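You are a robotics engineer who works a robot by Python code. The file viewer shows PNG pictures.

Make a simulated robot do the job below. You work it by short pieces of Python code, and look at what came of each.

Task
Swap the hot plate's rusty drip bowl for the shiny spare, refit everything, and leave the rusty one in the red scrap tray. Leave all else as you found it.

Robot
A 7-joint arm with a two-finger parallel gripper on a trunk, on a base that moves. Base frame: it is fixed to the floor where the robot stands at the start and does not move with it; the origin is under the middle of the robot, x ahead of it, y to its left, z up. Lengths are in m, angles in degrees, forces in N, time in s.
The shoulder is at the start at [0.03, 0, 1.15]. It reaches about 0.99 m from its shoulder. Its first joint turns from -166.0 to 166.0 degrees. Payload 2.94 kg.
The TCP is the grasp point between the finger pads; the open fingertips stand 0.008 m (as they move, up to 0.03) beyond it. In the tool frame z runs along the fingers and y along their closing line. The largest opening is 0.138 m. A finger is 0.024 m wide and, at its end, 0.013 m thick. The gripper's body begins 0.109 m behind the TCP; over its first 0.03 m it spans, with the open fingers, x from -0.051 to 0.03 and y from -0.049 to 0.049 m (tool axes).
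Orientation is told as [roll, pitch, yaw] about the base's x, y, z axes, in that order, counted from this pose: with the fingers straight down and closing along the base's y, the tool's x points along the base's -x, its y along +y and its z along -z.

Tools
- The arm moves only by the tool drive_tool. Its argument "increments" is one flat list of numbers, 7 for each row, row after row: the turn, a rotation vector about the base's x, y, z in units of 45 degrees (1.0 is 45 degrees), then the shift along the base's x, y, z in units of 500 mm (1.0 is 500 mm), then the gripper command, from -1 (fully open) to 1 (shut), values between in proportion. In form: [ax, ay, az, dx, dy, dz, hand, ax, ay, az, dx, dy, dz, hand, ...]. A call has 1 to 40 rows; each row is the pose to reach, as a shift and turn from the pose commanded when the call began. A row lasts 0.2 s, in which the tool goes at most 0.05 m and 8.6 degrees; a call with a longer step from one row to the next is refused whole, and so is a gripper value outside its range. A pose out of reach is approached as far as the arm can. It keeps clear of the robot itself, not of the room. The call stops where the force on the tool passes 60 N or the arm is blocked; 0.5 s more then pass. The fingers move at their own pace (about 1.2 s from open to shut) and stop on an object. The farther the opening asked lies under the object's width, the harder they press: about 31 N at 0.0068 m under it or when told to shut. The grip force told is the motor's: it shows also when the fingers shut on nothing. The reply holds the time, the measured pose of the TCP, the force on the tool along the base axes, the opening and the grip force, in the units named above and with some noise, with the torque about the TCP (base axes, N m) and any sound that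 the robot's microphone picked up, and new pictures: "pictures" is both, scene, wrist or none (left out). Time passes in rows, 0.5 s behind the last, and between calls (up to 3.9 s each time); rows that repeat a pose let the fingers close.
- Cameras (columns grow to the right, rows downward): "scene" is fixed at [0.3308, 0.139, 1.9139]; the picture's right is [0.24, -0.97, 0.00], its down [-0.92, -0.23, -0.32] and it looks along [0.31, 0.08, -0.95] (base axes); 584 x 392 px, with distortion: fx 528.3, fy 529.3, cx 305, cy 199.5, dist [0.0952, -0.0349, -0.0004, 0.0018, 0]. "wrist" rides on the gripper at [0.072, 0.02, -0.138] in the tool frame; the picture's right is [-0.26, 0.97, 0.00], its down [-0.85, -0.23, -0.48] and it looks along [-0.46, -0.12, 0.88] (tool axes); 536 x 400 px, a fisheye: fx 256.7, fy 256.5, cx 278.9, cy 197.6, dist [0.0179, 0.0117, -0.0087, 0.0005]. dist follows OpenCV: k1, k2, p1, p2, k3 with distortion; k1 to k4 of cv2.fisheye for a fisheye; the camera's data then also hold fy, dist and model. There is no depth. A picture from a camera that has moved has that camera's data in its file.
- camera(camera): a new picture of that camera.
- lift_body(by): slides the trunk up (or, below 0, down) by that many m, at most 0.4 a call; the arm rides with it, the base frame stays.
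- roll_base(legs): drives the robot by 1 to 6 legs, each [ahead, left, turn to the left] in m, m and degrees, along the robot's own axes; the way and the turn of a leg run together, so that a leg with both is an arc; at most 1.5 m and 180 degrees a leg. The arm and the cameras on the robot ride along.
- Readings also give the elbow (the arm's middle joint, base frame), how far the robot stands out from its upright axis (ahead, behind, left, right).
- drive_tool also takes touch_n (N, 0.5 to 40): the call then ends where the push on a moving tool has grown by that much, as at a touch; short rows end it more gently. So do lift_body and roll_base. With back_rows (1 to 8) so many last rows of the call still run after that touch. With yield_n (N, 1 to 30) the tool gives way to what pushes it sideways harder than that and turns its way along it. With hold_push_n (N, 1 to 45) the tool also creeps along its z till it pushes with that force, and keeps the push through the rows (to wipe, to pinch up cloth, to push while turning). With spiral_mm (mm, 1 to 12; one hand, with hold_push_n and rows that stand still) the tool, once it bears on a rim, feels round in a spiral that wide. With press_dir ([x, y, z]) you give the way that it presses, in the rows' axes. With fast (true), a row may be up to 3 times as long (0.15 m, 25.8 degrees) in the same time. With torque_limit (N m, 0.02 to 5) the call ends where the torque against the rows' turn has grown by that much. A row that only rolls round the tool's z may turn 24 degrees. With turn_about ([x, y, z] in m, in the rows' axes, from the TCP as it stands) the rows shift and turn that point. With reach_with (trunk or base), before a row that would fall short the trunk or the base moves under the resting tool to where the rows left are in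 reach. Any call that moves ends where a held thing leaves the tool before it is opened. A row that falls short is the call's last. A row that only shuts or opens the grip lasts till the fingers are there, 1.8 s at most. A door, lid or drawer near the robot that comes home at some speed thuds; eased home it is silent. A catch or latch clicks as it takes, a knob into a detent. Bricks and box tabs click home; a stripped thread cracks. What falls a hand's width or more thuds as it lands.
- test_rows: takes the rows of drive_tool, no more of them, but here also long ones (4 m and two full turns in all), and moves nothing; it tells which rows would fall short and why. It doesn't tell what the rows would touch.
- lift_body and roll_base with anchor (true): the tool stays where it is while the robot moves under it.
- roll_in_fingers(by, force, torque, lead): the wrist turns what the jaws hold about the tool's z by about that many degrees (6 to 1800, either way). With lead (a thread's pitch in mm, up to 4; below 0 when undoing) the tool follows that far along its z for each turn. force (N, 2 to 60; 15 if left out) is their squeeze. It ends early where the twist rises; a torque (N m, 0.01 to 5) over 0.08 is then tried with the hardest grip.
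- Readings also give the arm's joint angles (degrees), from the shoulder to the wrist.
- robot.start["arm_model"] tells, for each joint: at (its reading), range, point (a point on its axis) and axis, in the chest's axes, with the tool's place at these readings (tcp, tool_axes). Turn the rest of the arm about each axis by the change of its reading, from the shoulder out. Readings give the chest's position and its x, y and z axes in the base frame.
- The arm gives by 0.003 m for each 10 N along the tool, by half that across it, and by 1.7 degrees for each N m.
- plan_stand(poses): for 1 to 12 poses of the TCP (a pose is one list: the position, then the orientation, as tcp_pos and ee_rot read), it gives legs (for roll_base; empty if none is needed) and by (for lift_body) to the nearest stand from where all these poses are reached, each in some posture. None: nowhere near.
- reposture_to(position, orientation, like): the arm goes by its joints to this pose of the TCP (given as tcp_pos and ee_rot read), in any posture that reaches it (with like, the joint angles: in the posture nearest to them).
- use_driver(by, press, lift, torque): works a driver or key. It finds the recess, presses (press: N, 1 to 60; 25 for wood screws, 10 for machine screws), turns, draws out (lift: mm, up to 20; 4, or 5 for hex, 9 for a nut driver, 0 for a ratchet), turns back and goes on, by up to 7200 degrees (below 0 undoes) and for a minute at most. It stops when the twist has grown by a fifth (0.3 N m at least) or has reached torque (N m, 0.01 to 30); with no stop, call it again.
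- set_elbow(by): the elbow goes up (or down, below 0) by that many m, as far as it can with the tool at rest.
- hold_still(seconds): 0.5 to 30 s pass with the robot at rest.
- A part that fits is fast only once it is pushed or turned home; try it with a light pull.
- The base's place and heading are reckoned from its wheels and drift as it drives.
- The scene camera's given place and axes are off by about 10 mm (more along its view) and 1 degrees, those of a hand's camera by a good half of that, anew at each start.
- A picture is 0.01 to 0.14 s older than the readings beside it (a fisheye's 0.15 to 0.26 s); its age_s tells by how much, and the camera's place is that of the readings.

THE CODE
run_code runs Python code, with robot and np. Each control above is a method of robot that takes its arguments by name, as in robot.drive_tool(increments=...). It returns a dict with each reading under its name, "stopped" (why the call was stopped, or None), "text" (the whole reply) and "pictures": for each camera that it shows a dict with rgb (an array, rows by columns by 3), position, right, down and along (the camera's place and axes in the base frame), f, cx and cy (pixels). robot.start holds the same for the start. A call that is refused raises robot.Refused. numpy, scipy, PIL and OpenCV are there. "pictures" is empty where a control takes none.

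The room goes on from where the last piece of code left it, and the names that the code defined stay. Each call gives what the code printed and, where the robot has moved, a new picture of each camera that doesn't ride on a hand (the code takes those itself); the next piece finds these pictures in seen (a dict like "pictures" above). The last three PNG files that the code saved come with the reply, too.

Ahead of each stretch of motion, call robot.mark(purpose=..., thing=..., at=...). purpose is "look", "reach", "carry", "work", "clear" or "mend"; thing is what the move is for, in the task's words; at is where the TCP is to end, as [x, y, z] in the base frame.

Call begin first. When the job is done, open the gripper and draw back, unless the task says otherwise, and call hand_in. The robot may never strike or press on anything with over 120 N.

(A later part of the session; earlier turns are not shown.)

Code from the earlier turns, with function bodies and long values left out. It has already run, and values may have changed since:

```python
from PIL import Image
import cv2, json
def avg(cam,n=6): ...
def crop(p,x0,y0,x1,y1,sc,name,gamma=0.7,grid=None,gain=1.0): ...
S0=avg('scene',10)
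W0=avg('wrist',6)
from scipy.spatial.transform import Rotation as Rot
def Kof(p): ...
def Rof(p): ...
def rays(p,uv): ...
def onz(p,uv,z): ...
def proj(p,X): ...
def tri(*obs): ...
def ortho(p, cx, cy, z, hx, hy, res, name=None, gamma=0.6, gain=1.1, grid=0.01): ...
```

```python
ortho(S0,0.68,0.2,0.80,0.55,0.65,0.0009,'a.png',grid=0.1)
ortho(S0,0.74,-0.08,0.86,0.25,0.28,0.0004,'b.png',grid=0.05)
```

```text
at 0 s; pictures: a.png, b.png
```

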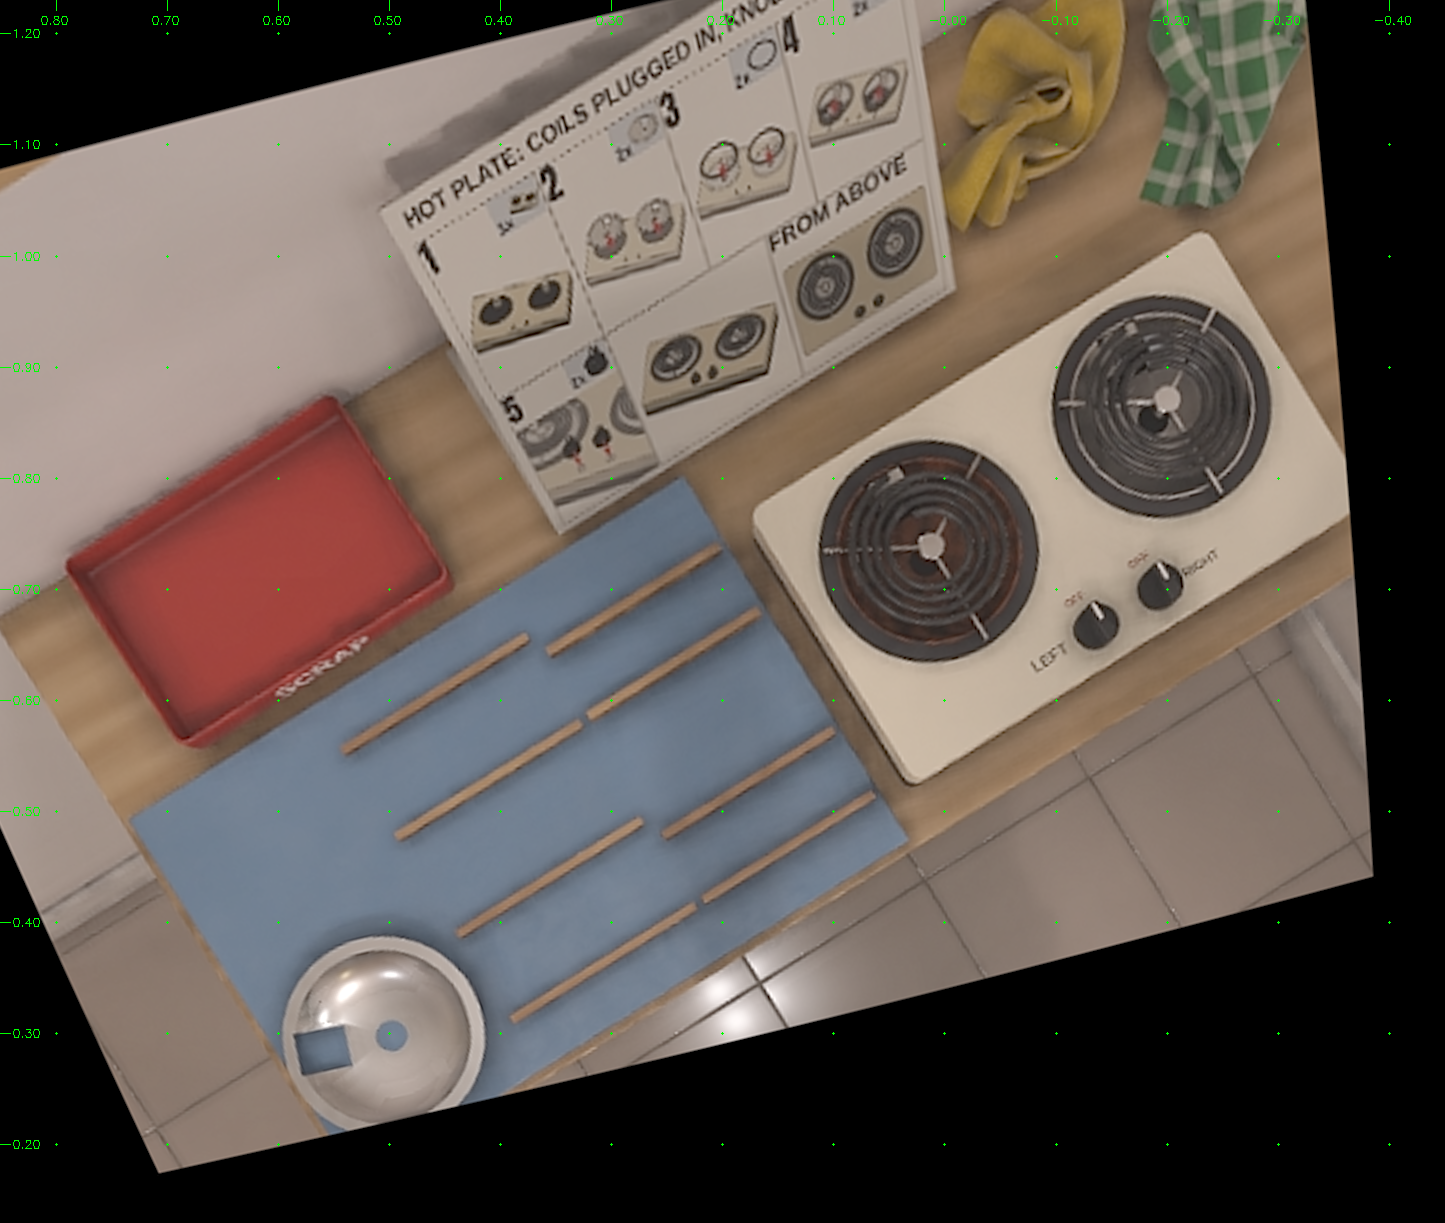

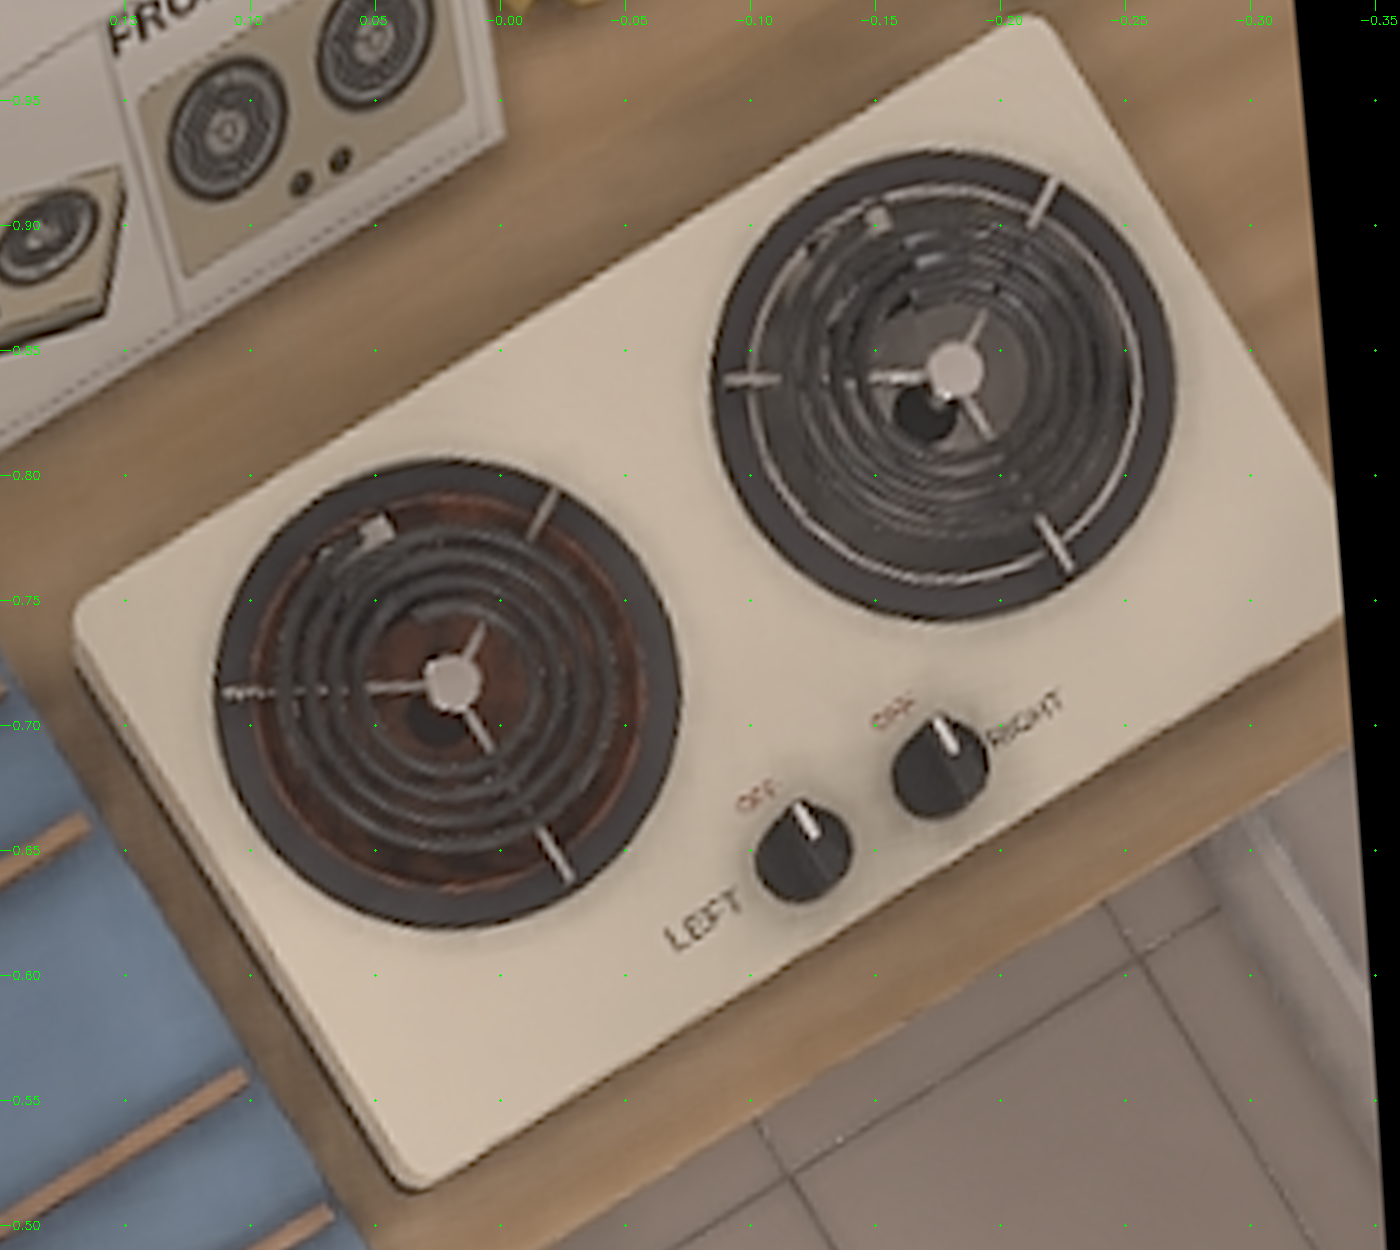

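```python
TH=np.radians(31.5)
def UV(X):
    X=np.array(X,float); c,s=np.cos(TH),np.sin(TH); Y=X.copy(); Y[...,0]=c*X[...,0]+s*X[...,1]; Y[...,1]=-s*X[...,0]+c*X[...,1]; return Y
def XY(U):
    U=np.array(U,float); c,s=np.cos(TH),np.sin(TH); Y=U.copy(); Y[...,0]=c*U[...,0]-s*U[...,1]; Y[...,1]=s*U[...,0]+c*U[...,1]; return Y
print('plinth',UV(onz(W0,[(780/3,605/3),(1000/3,400/3),(1200/3,210/3),(1370/3,70/3)],0)))
print('edge scene',UV(onz(S0,[(1120/3,975/3),(1590/3,820/3),(520/3,1172/3)],0.797)))
print('edge wrist',UV(onz(W0,[(662/3,1030/3),(1235/3,650/3),(1600/3,290/3)],0.797)))
print('tray',UV(onz(S0,[(205/3,395/3),(572/3,290/3),(645/3,520/3),(262/3,627/3)],0.83)))
AM=robot.start['arm_model']
def fk(q,full=False):
    T=np.eye(4); pts=[]
    for i in range(7):
        pts.append(T[:3,:3]@np.array(AM['point'][i])+T[:3,3])
        ax=np.array(AM['axis'][i]); ax/=np.linalg.norm(ax); R=Rot.from_rotvec(ax*np.radians(q[i]-AM['at'][i])).as_matrix(); p=np.array(AM['point'][i])
        A=np.eye(4); A[:3,:3]=R; A[:3,3]=p-R@p; T=T@A
    P=T[:3,:3]@np.array(AM['tcp'])+T[:3,3]; R=T[:3,:3]@np.array(AM['tool_axes']).T
    return (P,R,np.array(pts)) if full else (P,R)
for e in [2,5,10,15,20,30,40]:
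    q=list(AM['at']); q[3]=e; pts=fk(q,True)[2]; print(e,np.linalg.norm(pts[5]-pts[1]))
poses=[list(XY([0.618,-0.355,0.88]))+[0,0,31.5],list(XY([0.83,0.14,0.84]))+[0,0,31.5+90],list(XY([0.516,0.274,0.84]))+[0,0,100]]
print(robot.plan_stand(poses=poses))
```

```text
plinth [[ 0.4365 -0.9801  0.    ]
 [ 0.4422 -0.477   0.    ]
 [ 0.4388 -0.0366  0.    ]
 [ 0.4591  0.3843  0.    ]]
edge scene [[ 0.4096 -0.219   0.797 ]
 [ 0.4119 -0.5668  0.797 ]
 [ 0.4134  0.1985  0.797 ]]
edge wrist [[ 0.3914 -1.0207  0.797 ]
 [ 0.3963 -0.4466  0.797 ]
 [ 0.3957 -0.098   0.797 ]]
tray [[1.0114 0.2876 0.83  ]
 [1.0168 0.0094 0.83  ]
 [0.8178 0.0047 0.83  ]
 [0.8208 0.2818 0.83  ]]
2 0.7110538375798066
5 0.712279187083061
10 0.7132365817414181
15 0.7128365518061993
20 0.7110798591986444
30 0.7035124472920975
40 0.6905919732787692
{'stopped': None, 'text': 'legs: None\nby: None', 'legs': None, 'by': None, 'pictures': {}}
at 0 s; pictures: scene
```

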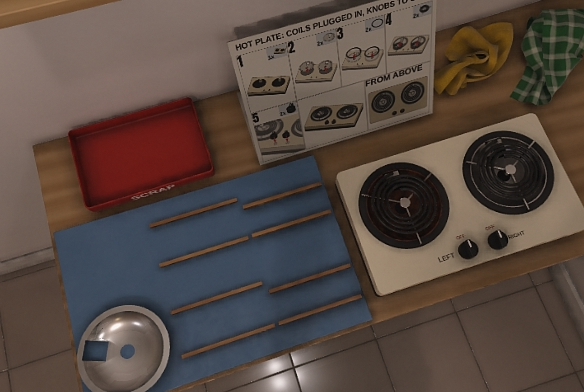

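```python
robot.mark(purpose='reach',thing='left coil of the hot plate',at=[float(x) for x in XY([0.466,-0.321,1.0135])])
r=robot.roll_base(legs=[[0.0913,0.0679,31.7]])
print(r['text'])
W1=avg('wrist',6); print(W1['position'])
crop(W1,0,0,536,400,3,'a.png',0.7,50)
```

```text
time_s: 2.0
tcp_pos: [0.5648, -0.0318, 1.0121]
ee_rot: [-0.1, 0.2, 31.4]
wrist_force: [-1.4, -1.2, 0.8]
wrist_torque: [0.01, -0.03, 0.02]
width: 0.138
grasp_force: 0.1
joint angles: [83.2, 33.6, 48.1, 100.2, -28.8, 59.3, -24.7]
elbow: [0.248, -0.0531, 1.4395]
trunk travel left (down, up): [-0.371, 0.083]
robot x, y, heading: [0.0685, 0.0928, 31.4]
stands out: [0.412, 0.283, 0.283, 0.455]
chest position: [0.0694, 0.0895, 1.1503]
chest axes: [[0.8528, 0.5222, 0.0003], [-0.5222, 0.8528, 0.0], [-0.0002, -0.0002, 1.0]]
[ 0.4918 -0.0532  1.1511]
at 2 s; pictures: scene, a.png
```

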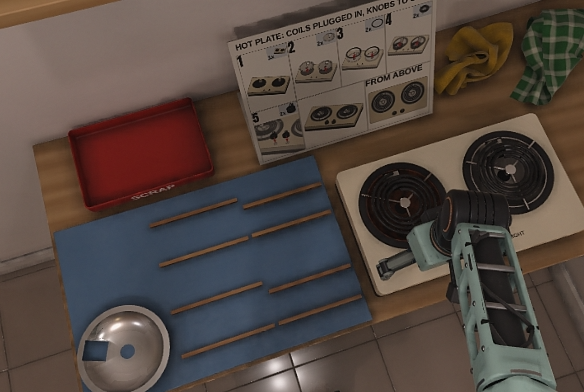

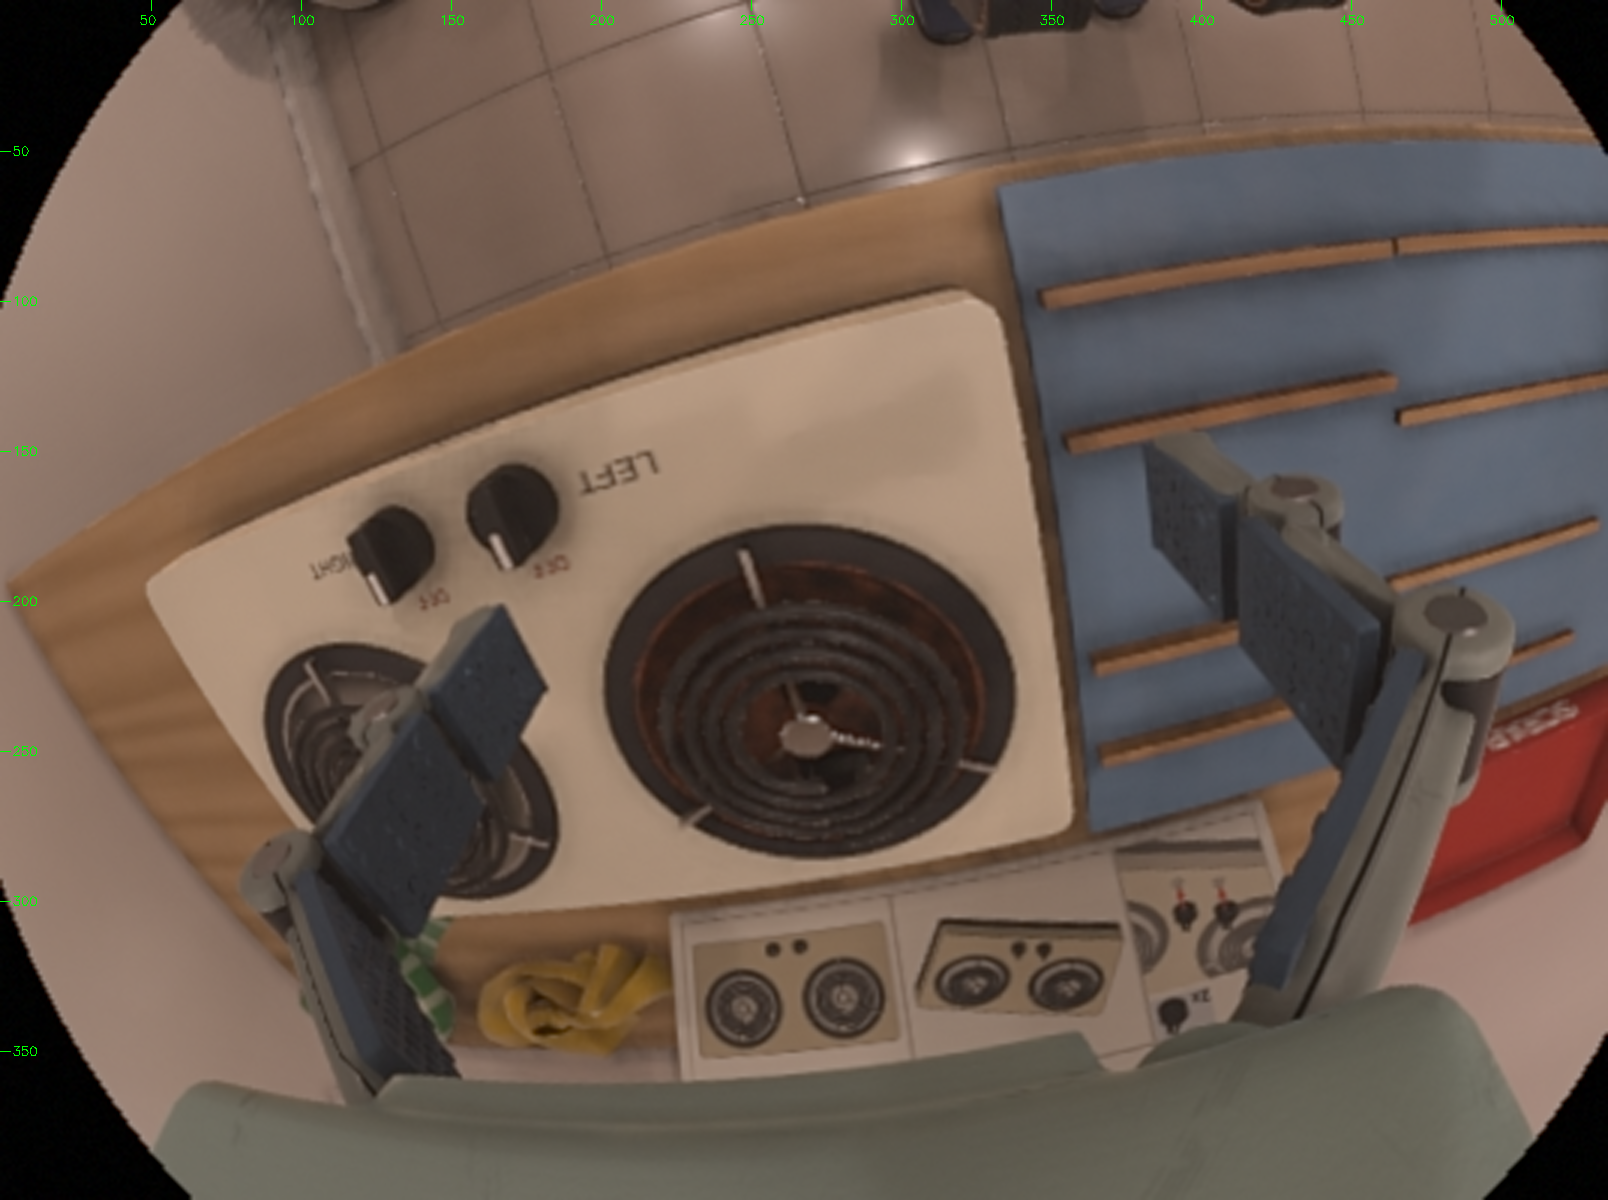

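```python
W1=avg('wrist',12); S1=avg('scene',6)
crop(W1,195,165,345,295,10,'a.png',0.5,10,1.2)
print('hubL',tri((S0,(404.6,202.2)),(W1,(267.7,245.6))))
print('armF',tri((S0,(420.7,243.2)),(W1,(247.5,183))))
print('armL',tri((S0,(361,194)),(W1,(330.5,256.3))))
print('armR',tri((S0,(430.5,173)),(W1,(226.5,274.8))))
print('mat corner',tri((S0,(371.5,319)),(W1,(333,61.5))))
print('slat end',tri((S0,(361,296)),(W1,(347,99))))
print('LEFT',tri((S0,(446,257.5)),(W1,(206,157.5))))
```

```text
hubL (array([0.7306, 0.0081, 0.8409]), array([0.0105, 0.0105]))
armF (array([ 0.6674, -0.0474,  0.7788]), array([0.008, 0.008]))
armL (array([0.7257, 0.1064, 0.8417]), array([0.0069, 0.0069]))
armR (array([ 0.8018, -0.0375,  0.8542]), array([0.0147, 0.0147]))
mat corner (array([0.4667, 0.0232, 0.7776]), array([0.0131, 0.0131]))
slat end (array([0.5105, 0.0582, 0.7699]), array([0.0096, 0.0096]))
LEFT (array([ 0.6449, -0.1127,  0.7811]), array([0.0138, 0.0138]))
at 2 s; pictures: a.png
```

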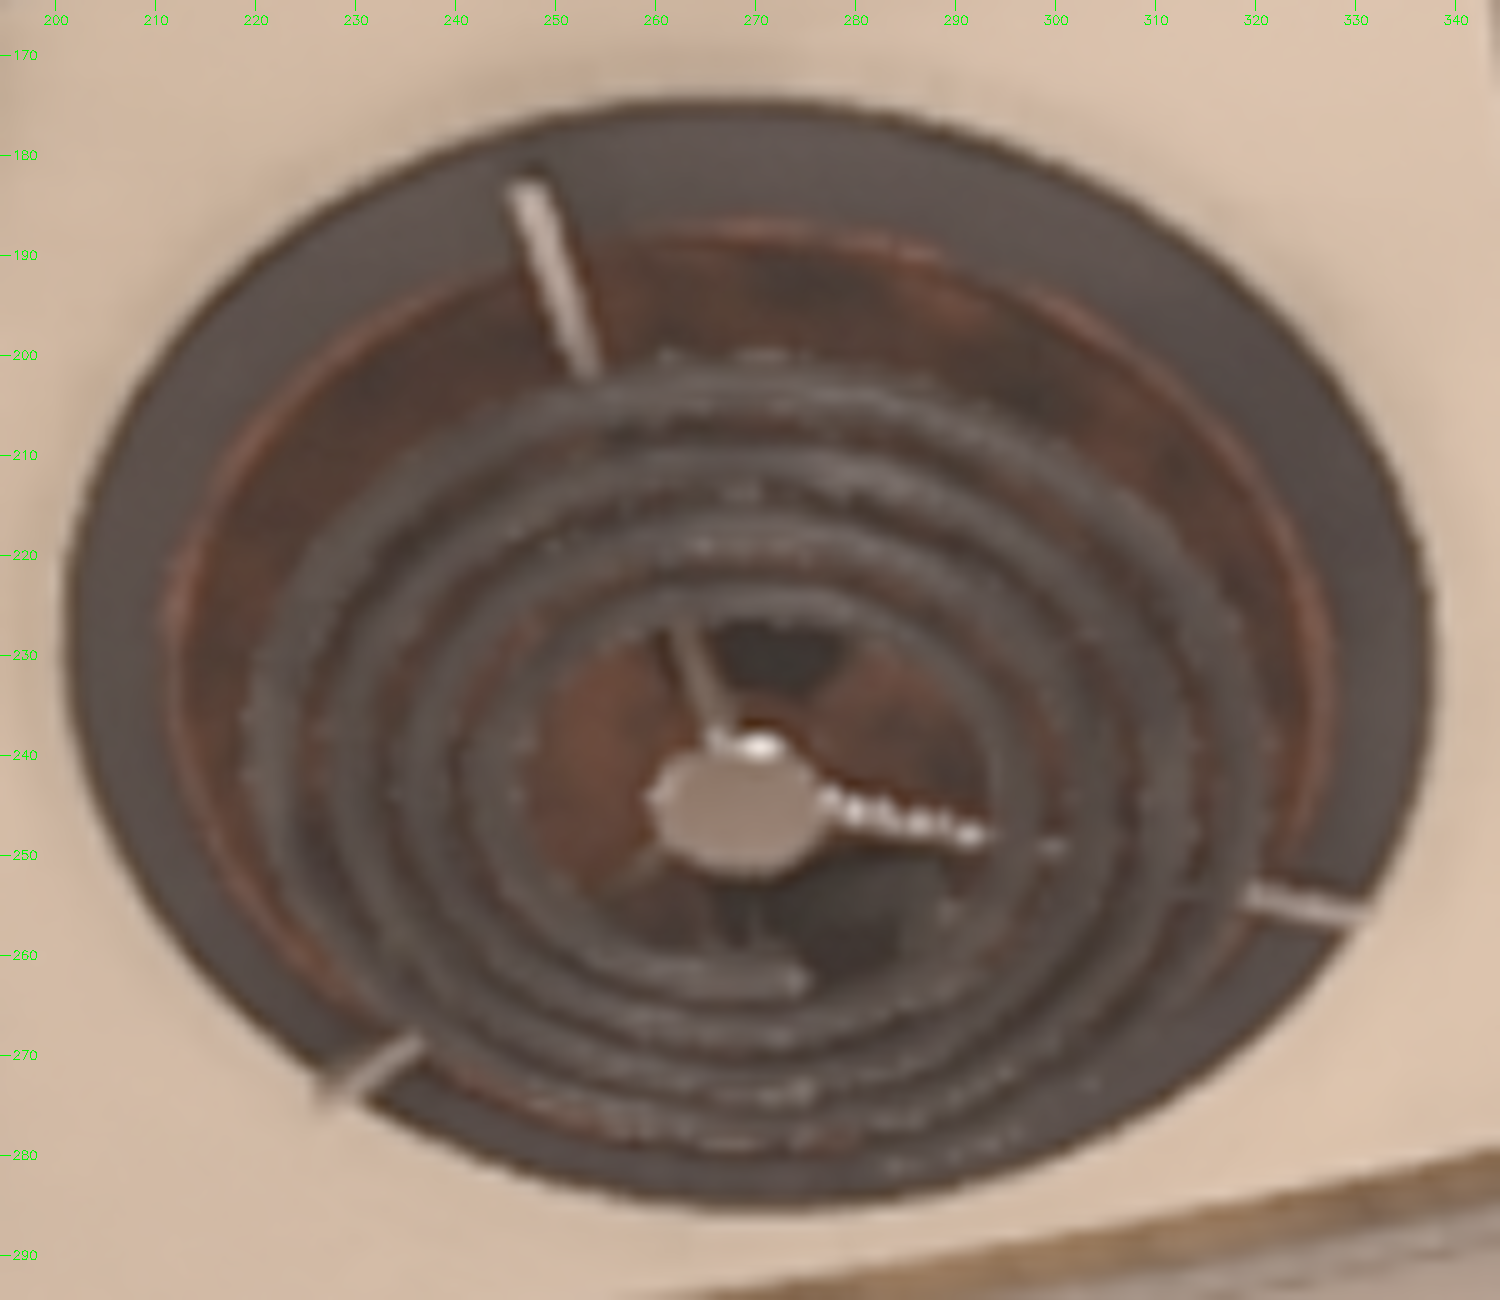

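```python
crop(W1,125,190,195,270,16,'a.png',0.6,5,1.2)
crop(W1,370,135,440,215,16,'b.png',0.6,5,1.2)
crop(S1,365,225,455,300,14,'c.png',0.6,5,1.1)
r0=robot.camera(camera='wrist'); print(r0['text'])
```

```text
taken
at 2 s; pictures: a.png, b.png, c.png
```

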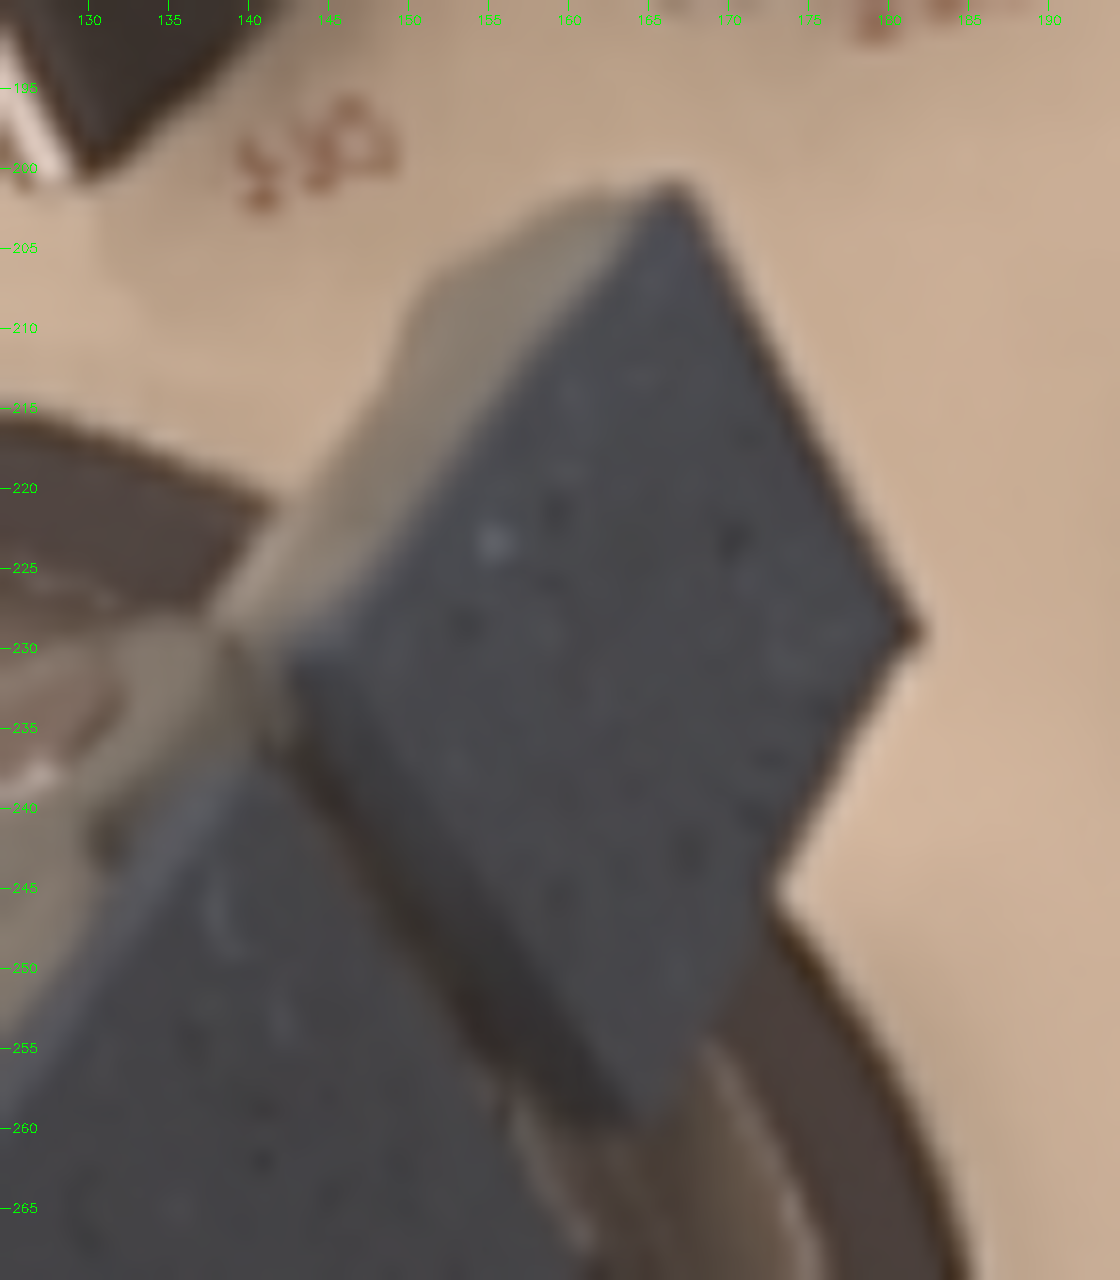

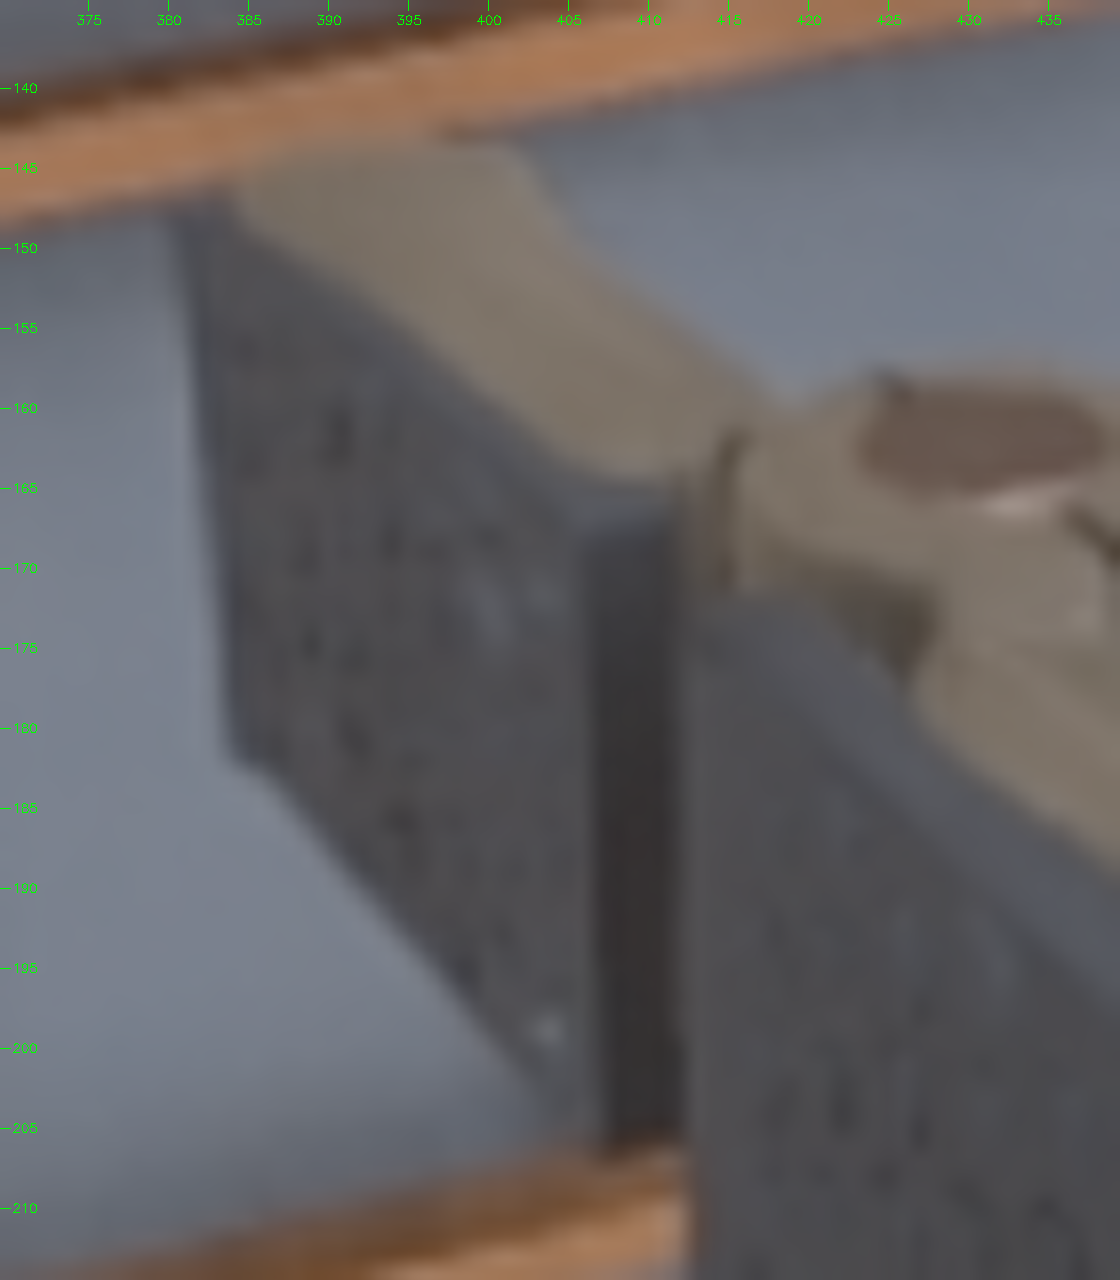

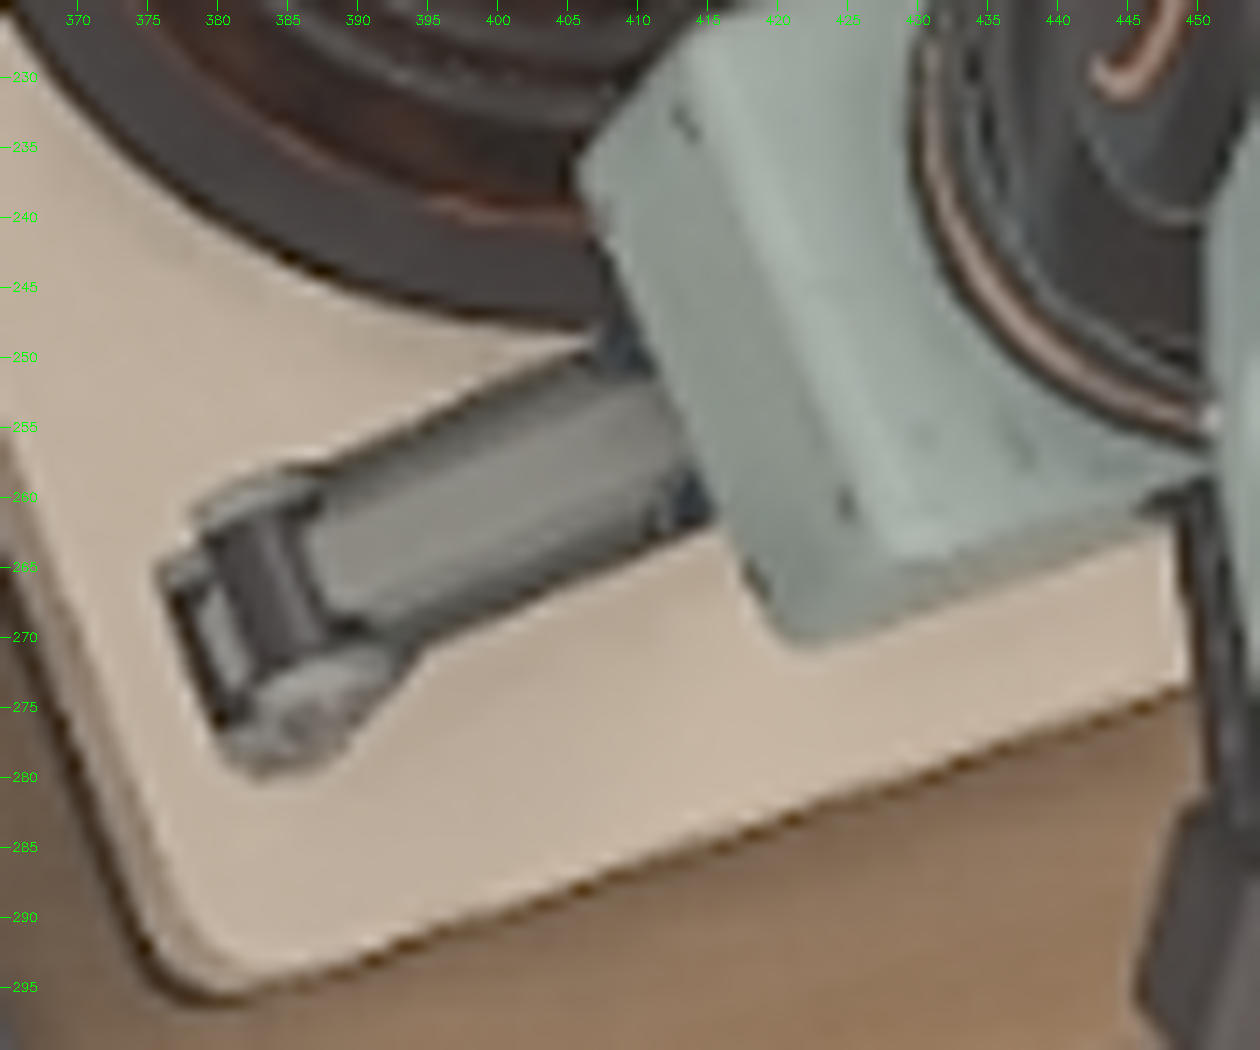

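```python
from scipy.spatial.transform import Slerp
R0=np.diag([-1.,1,-1])
def Rtab(yaw=0,pitch=0,roll=0):
    # rotation (relative to the fingers-down pose); yaw about z, then pitch about table v and roll about table u
    return Rot.from_euler('z',TH)*Rot.from_euler('x',roll,degrees=True)*Rot.from_euler('y',pitch,degrees=True)*Rot.from_euler('z',yaw,degrees=True)
def g_of(w): return float(np.clip(1-2*w/0.138,-1,1))
class St: pass
C=St(); C.p=np.array(r['tcp_pos']); C.R=Rot.from_euler('xyz',r['ee_rot'],degrees=True); C.g=-1.; C.last=r
LOG=[]
def show(r):
    print('t %.1f'%r['time_s'],'uvz',UV(r['tcp_pos']),'rot',r['ee_rot'],'F',UV(r['wrist_force']).round(1),'T',UV(r['wrist_torque']).round(2),'w',r['width'],'gf',r['grasp_force'],'stop',r['stopped'])
    print('   q',r['joint angles'],'elbow',UV(r['elbow']),'chest',r['chest position'])
    known=['time_s','tcp_pos','ee_rot','wrist_force','wrist_torque','width','grasp_force','joint angles','elbow','trunk travel','robot x','stands out','chest']
    for l in r['text'].split('\n'):
        if not any(l.startswith(k+':') or (k in('trunk travel','robot x','chest') and l.startswith(k)) for k in known): print('   >>',l)
def plan(wps,step=0.035,astep=7.5,ease=True,blend=0.0):
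    # wps: list of (uvz, Rot or None, g or None)
    P=[C.p.copy()];Rs=[C.R];G=[C.g]
    for p,R,g in wps:
        P.append(P[-1] if p is None else XY(p)); Rs.append(Rs[-1] if R is None else R); G.append(G[-1] if g is None else g)
    P=np.array(P); d=[max(np.linalg.norm(P[i+1]-P[i])/step,np.degrees((Rs[i+1]*Rs[i].inv()).magnitude())/astep,1e-3) for i in range(len(P)-1)]
    s=np.r_[0,np.cumsum(d)]; T=s[-1]
    if ease and T>1.5:
        n=int(np.ceil(T+1.2)); v=np.ones(n); v[0]=0.55; v[-1]=0.4
        if n>3: v[-2]=0.85
    else:
        n=max(1,int(np.ceil(T))); v=np.ones(n)
    t=np.minimum(np.cumsum(v)/v.sum()*T,T)
    sl=Slerp(s,Rot.concatenate(Rs)); rows=[]
    f=lambda x: np.array([np.interp(x,s,P[:,k]) for k in range(3)])
    for ti in t:
        h=min(blend/step,ti,T-ti)
        p=f(np.linspace(ti-h,ti+h,21)).mean(1)
        rows.append(np.r_[(sl(ti)*C.R.inv()).as_rotvec(degrees=True)/45,(p-C.p)/0.5,np.interp(ti,s,G)])
    return np.array(rows),P[-1],Rs[-1],G[-1]
def test(wps,**k):
    rows,*_=plan(wps,**k); print(len(rows),robot.test_rows(increments=[float(x) for x in rows.ravel()])['text'])
def go(wps,step=0.035,astep=7.5,ease=True,blend=0.0,hold=0,**kw):
    rows,p,R,g=plan(wps,step,astep,ease,blend)
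    if hold: rows=np.vstack([rows]+[rows[-1:]]*hold)
    r=robot.drive_tool(increments=[float(x) for x in rows.ravel()],**kw)
    if r['stopped']:
        C.p=np.array(r['tcp_pos']); 
        if (R*C.R.inv()).magnitude()>1e-4: C.R=Rot.from_euler('xyz',r['ee_rot'],degrees=True)
    else: C.p=p; C.R=R
    C.g=g; C.last=r; LOG.append(r); show(r); return r
def mark(purpose,thing,uvz): robot.mark(purpose=purpose,thing=thing,at=[float(x) for x in XY(uvz)])
mark('reach','left coil of the hot plate',[0.62,-0.36,0.88])
r=go([([0.555,-0.355,0.945],Rtab(),-1)],pictures='wrist')
p=r['pictures']['wrist']; Rt=Rot.from_euler('xyz',r['ee_rot'],degrees=True).as_matrix()@R0
print(Rt.T@(p['position']-r['tcp_pos'])); print(Rt.T@Rof(p))
W2=avg('wrist',12); S2=avg('scene',4); print(W2['position'],p['position'])
crop(W2,0,0,536,400,3,'a.png',0.7,50)
crop(W2,175,105,385,305,7,'b.png',0.5,10,1.2)
```

```text
t 4.0 uvz [ 0.556  -0.3548  0.9454] rot [-0.1, 0.1, 31.4] F [0.5 0.  0.2] T [ 0.03 -0.01 -0.02] w 0.138 gf 0.1 stop None
   q [68.3, 49.7, 40.5, 82.1, -34.6, 61.0, -20.8] elbow [ 0.2632 -0.2222  1.3627] chest [0.0697, 0.0898, 1.1503]
   >> joints allow a turn about the tool's z of: [250.0, -170.0]
[ 0.0737  0.0181 -0.1382]
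[[-0.2609 -0.8491 -0.4593]
 [ 0.9654 -0.2295 -0.1241]
 [-0.     -0.4758  0.8796]]
[ 0.5871 -0.0346  1.0837] [ 0.5871 -0.0346  1.0837]
at 4 s; pictures: scene, a.png, b.png
```

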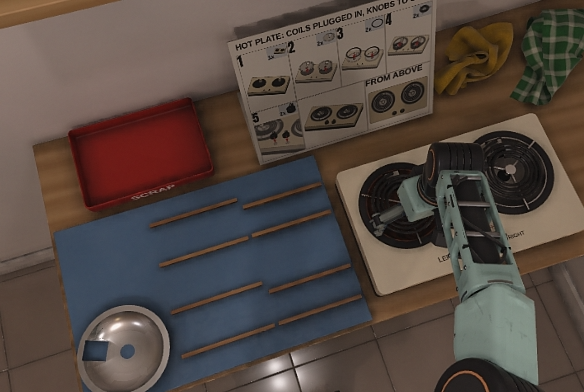

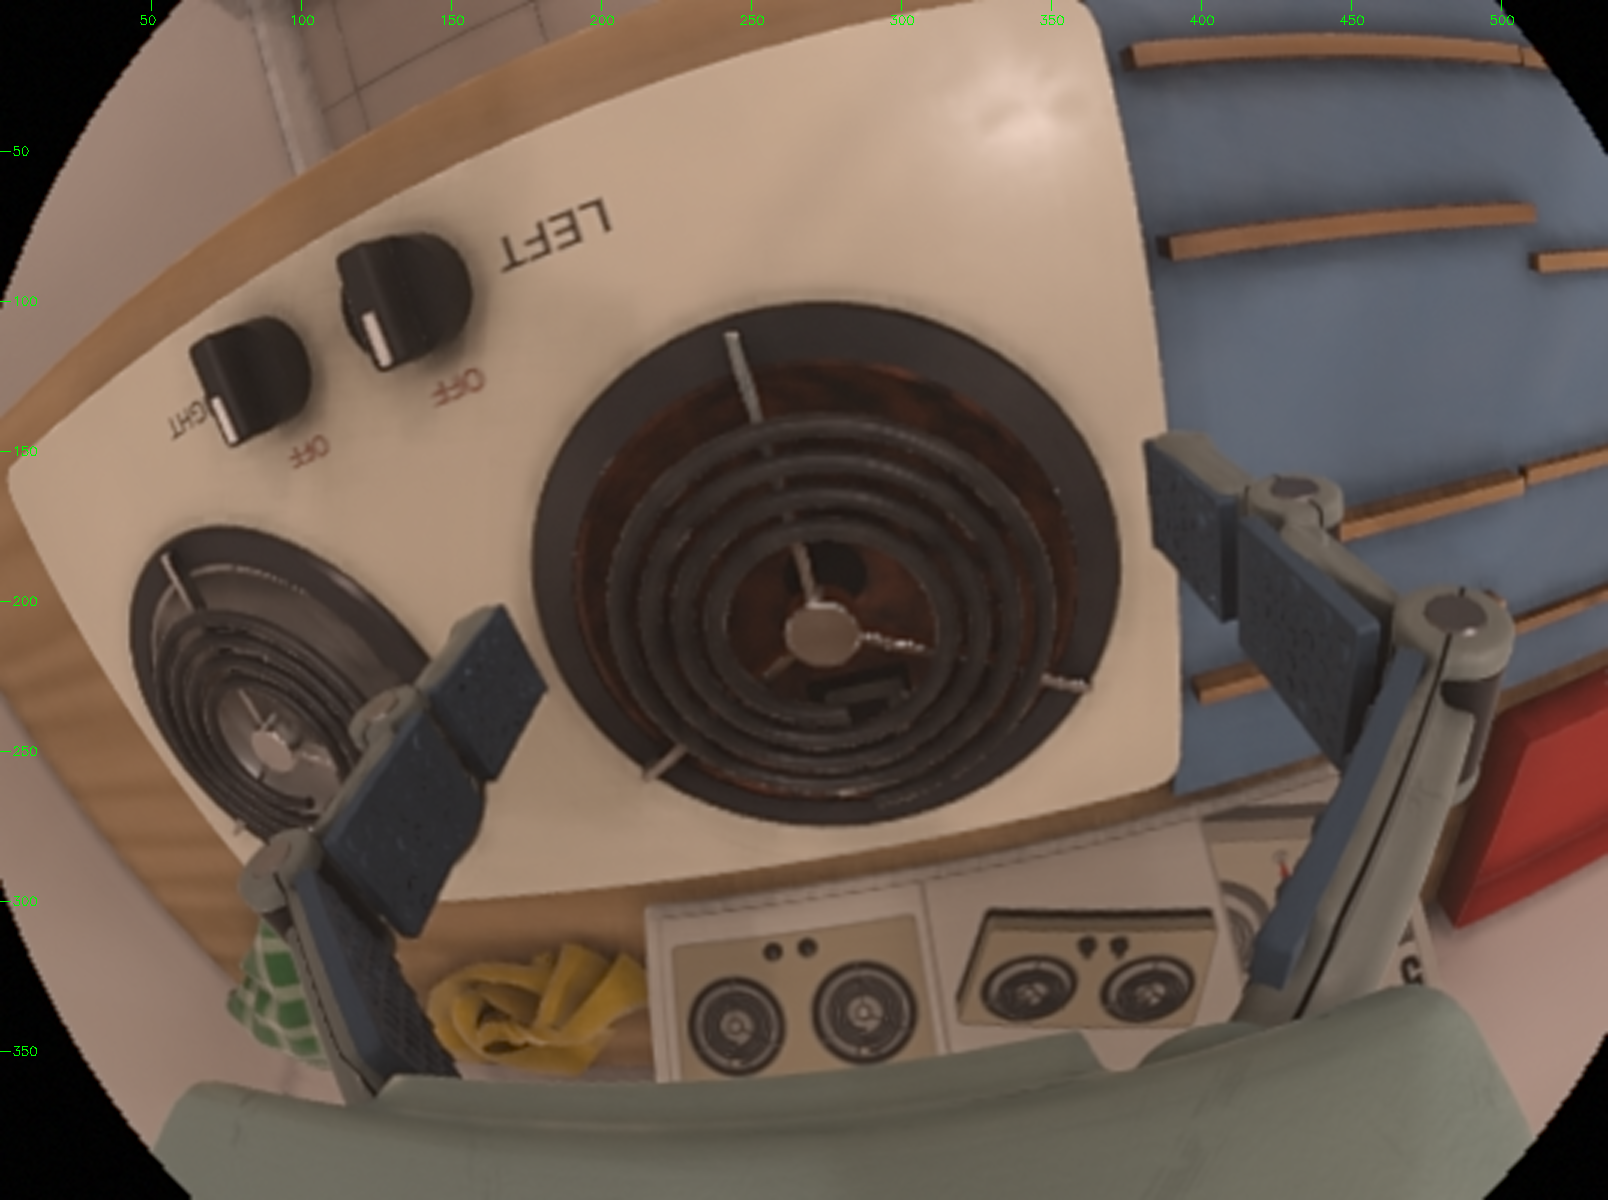

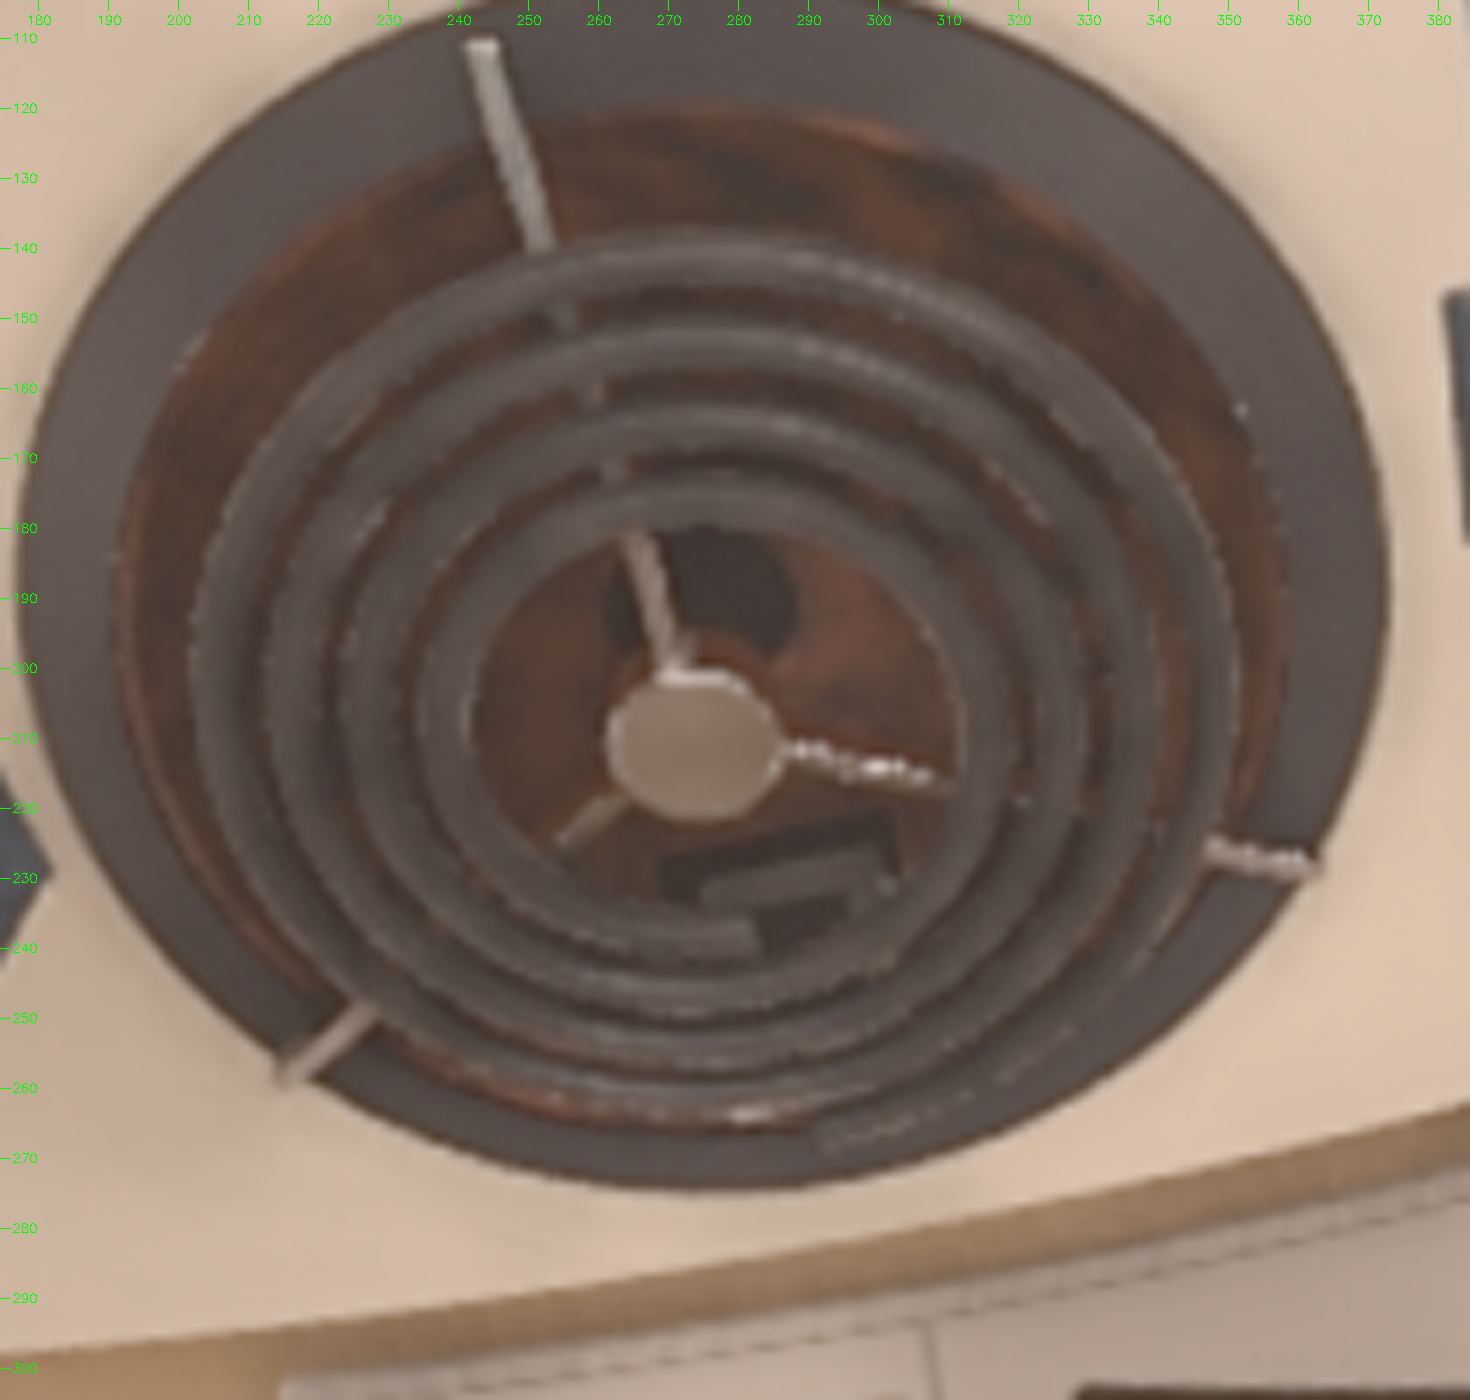

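```python
crop(W1,180,140,230,175,20,'a.png',0.7,5)
crop(W2,155,55,215,100,17,'b.png',0.7,5)
crop(S0,430,245,465,270,28,'c.png',0.7,5)
RC=np.array([[-0.2612,-0.8490,-0.4593],[0.9653,-0.2297,-0.1243],[0,-0.4758,0.8796]]); u_,s_,vt_=np.linalg.svd(RC); RC=u_@vt_
PC=np.array([0.0724,0.0196,-0.138])
def toolcam(m=np.zeros(6)):
    p={k:W0[k] for k in('f','fy','cx','cy','dist','model')}; R=Rot.from_rotvec(m[3:]).as_matrix()@RC
    p.update(position=PC+m[:3],right=R[:,0],down=R[:,1],along=R[:,2]); return p
print(proj(toolcam(),[[0.012,-0.069,0.008],[-0.012,-0.069,0.008],[0.012,0.069,0.008],[-0.012,0.069,0.008]]))
print('hubL',tri((W2,(273.8,212)),(W1,(267.9,245.6))))
print('armF',tri((W2,(243.3,110.3)),(W1,(247,182.3))))
print('armL',tri((W2,(363,228.3)),(W1,(331.5,256.1))))
print('armR',tri((W2,(214.5,259)),(W1,(226.5,274.8))))
```

```text
[[177.1298 200.759 ]
 [191.2504 228.703 ]
 [380.8903 150.1721]
 [384.049  183.8008]]
hubL (array([ 0.7128, -0.0043,  0.8731]), array([0.0008, 0.0008]))
armF (array([ 0.6266, -0.054 ,  0.8729]), array([0.0001, 0.0001]))
armL (array([0.7015, 0.0852, 0.8813]), array([0.0006, 0.0006]))
armR (array([ 0.8086, -0.0516,  0.8552]), array([0.0004, 0.0004]))
at 4 s; pictures: a.png, b.png, c.png
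```

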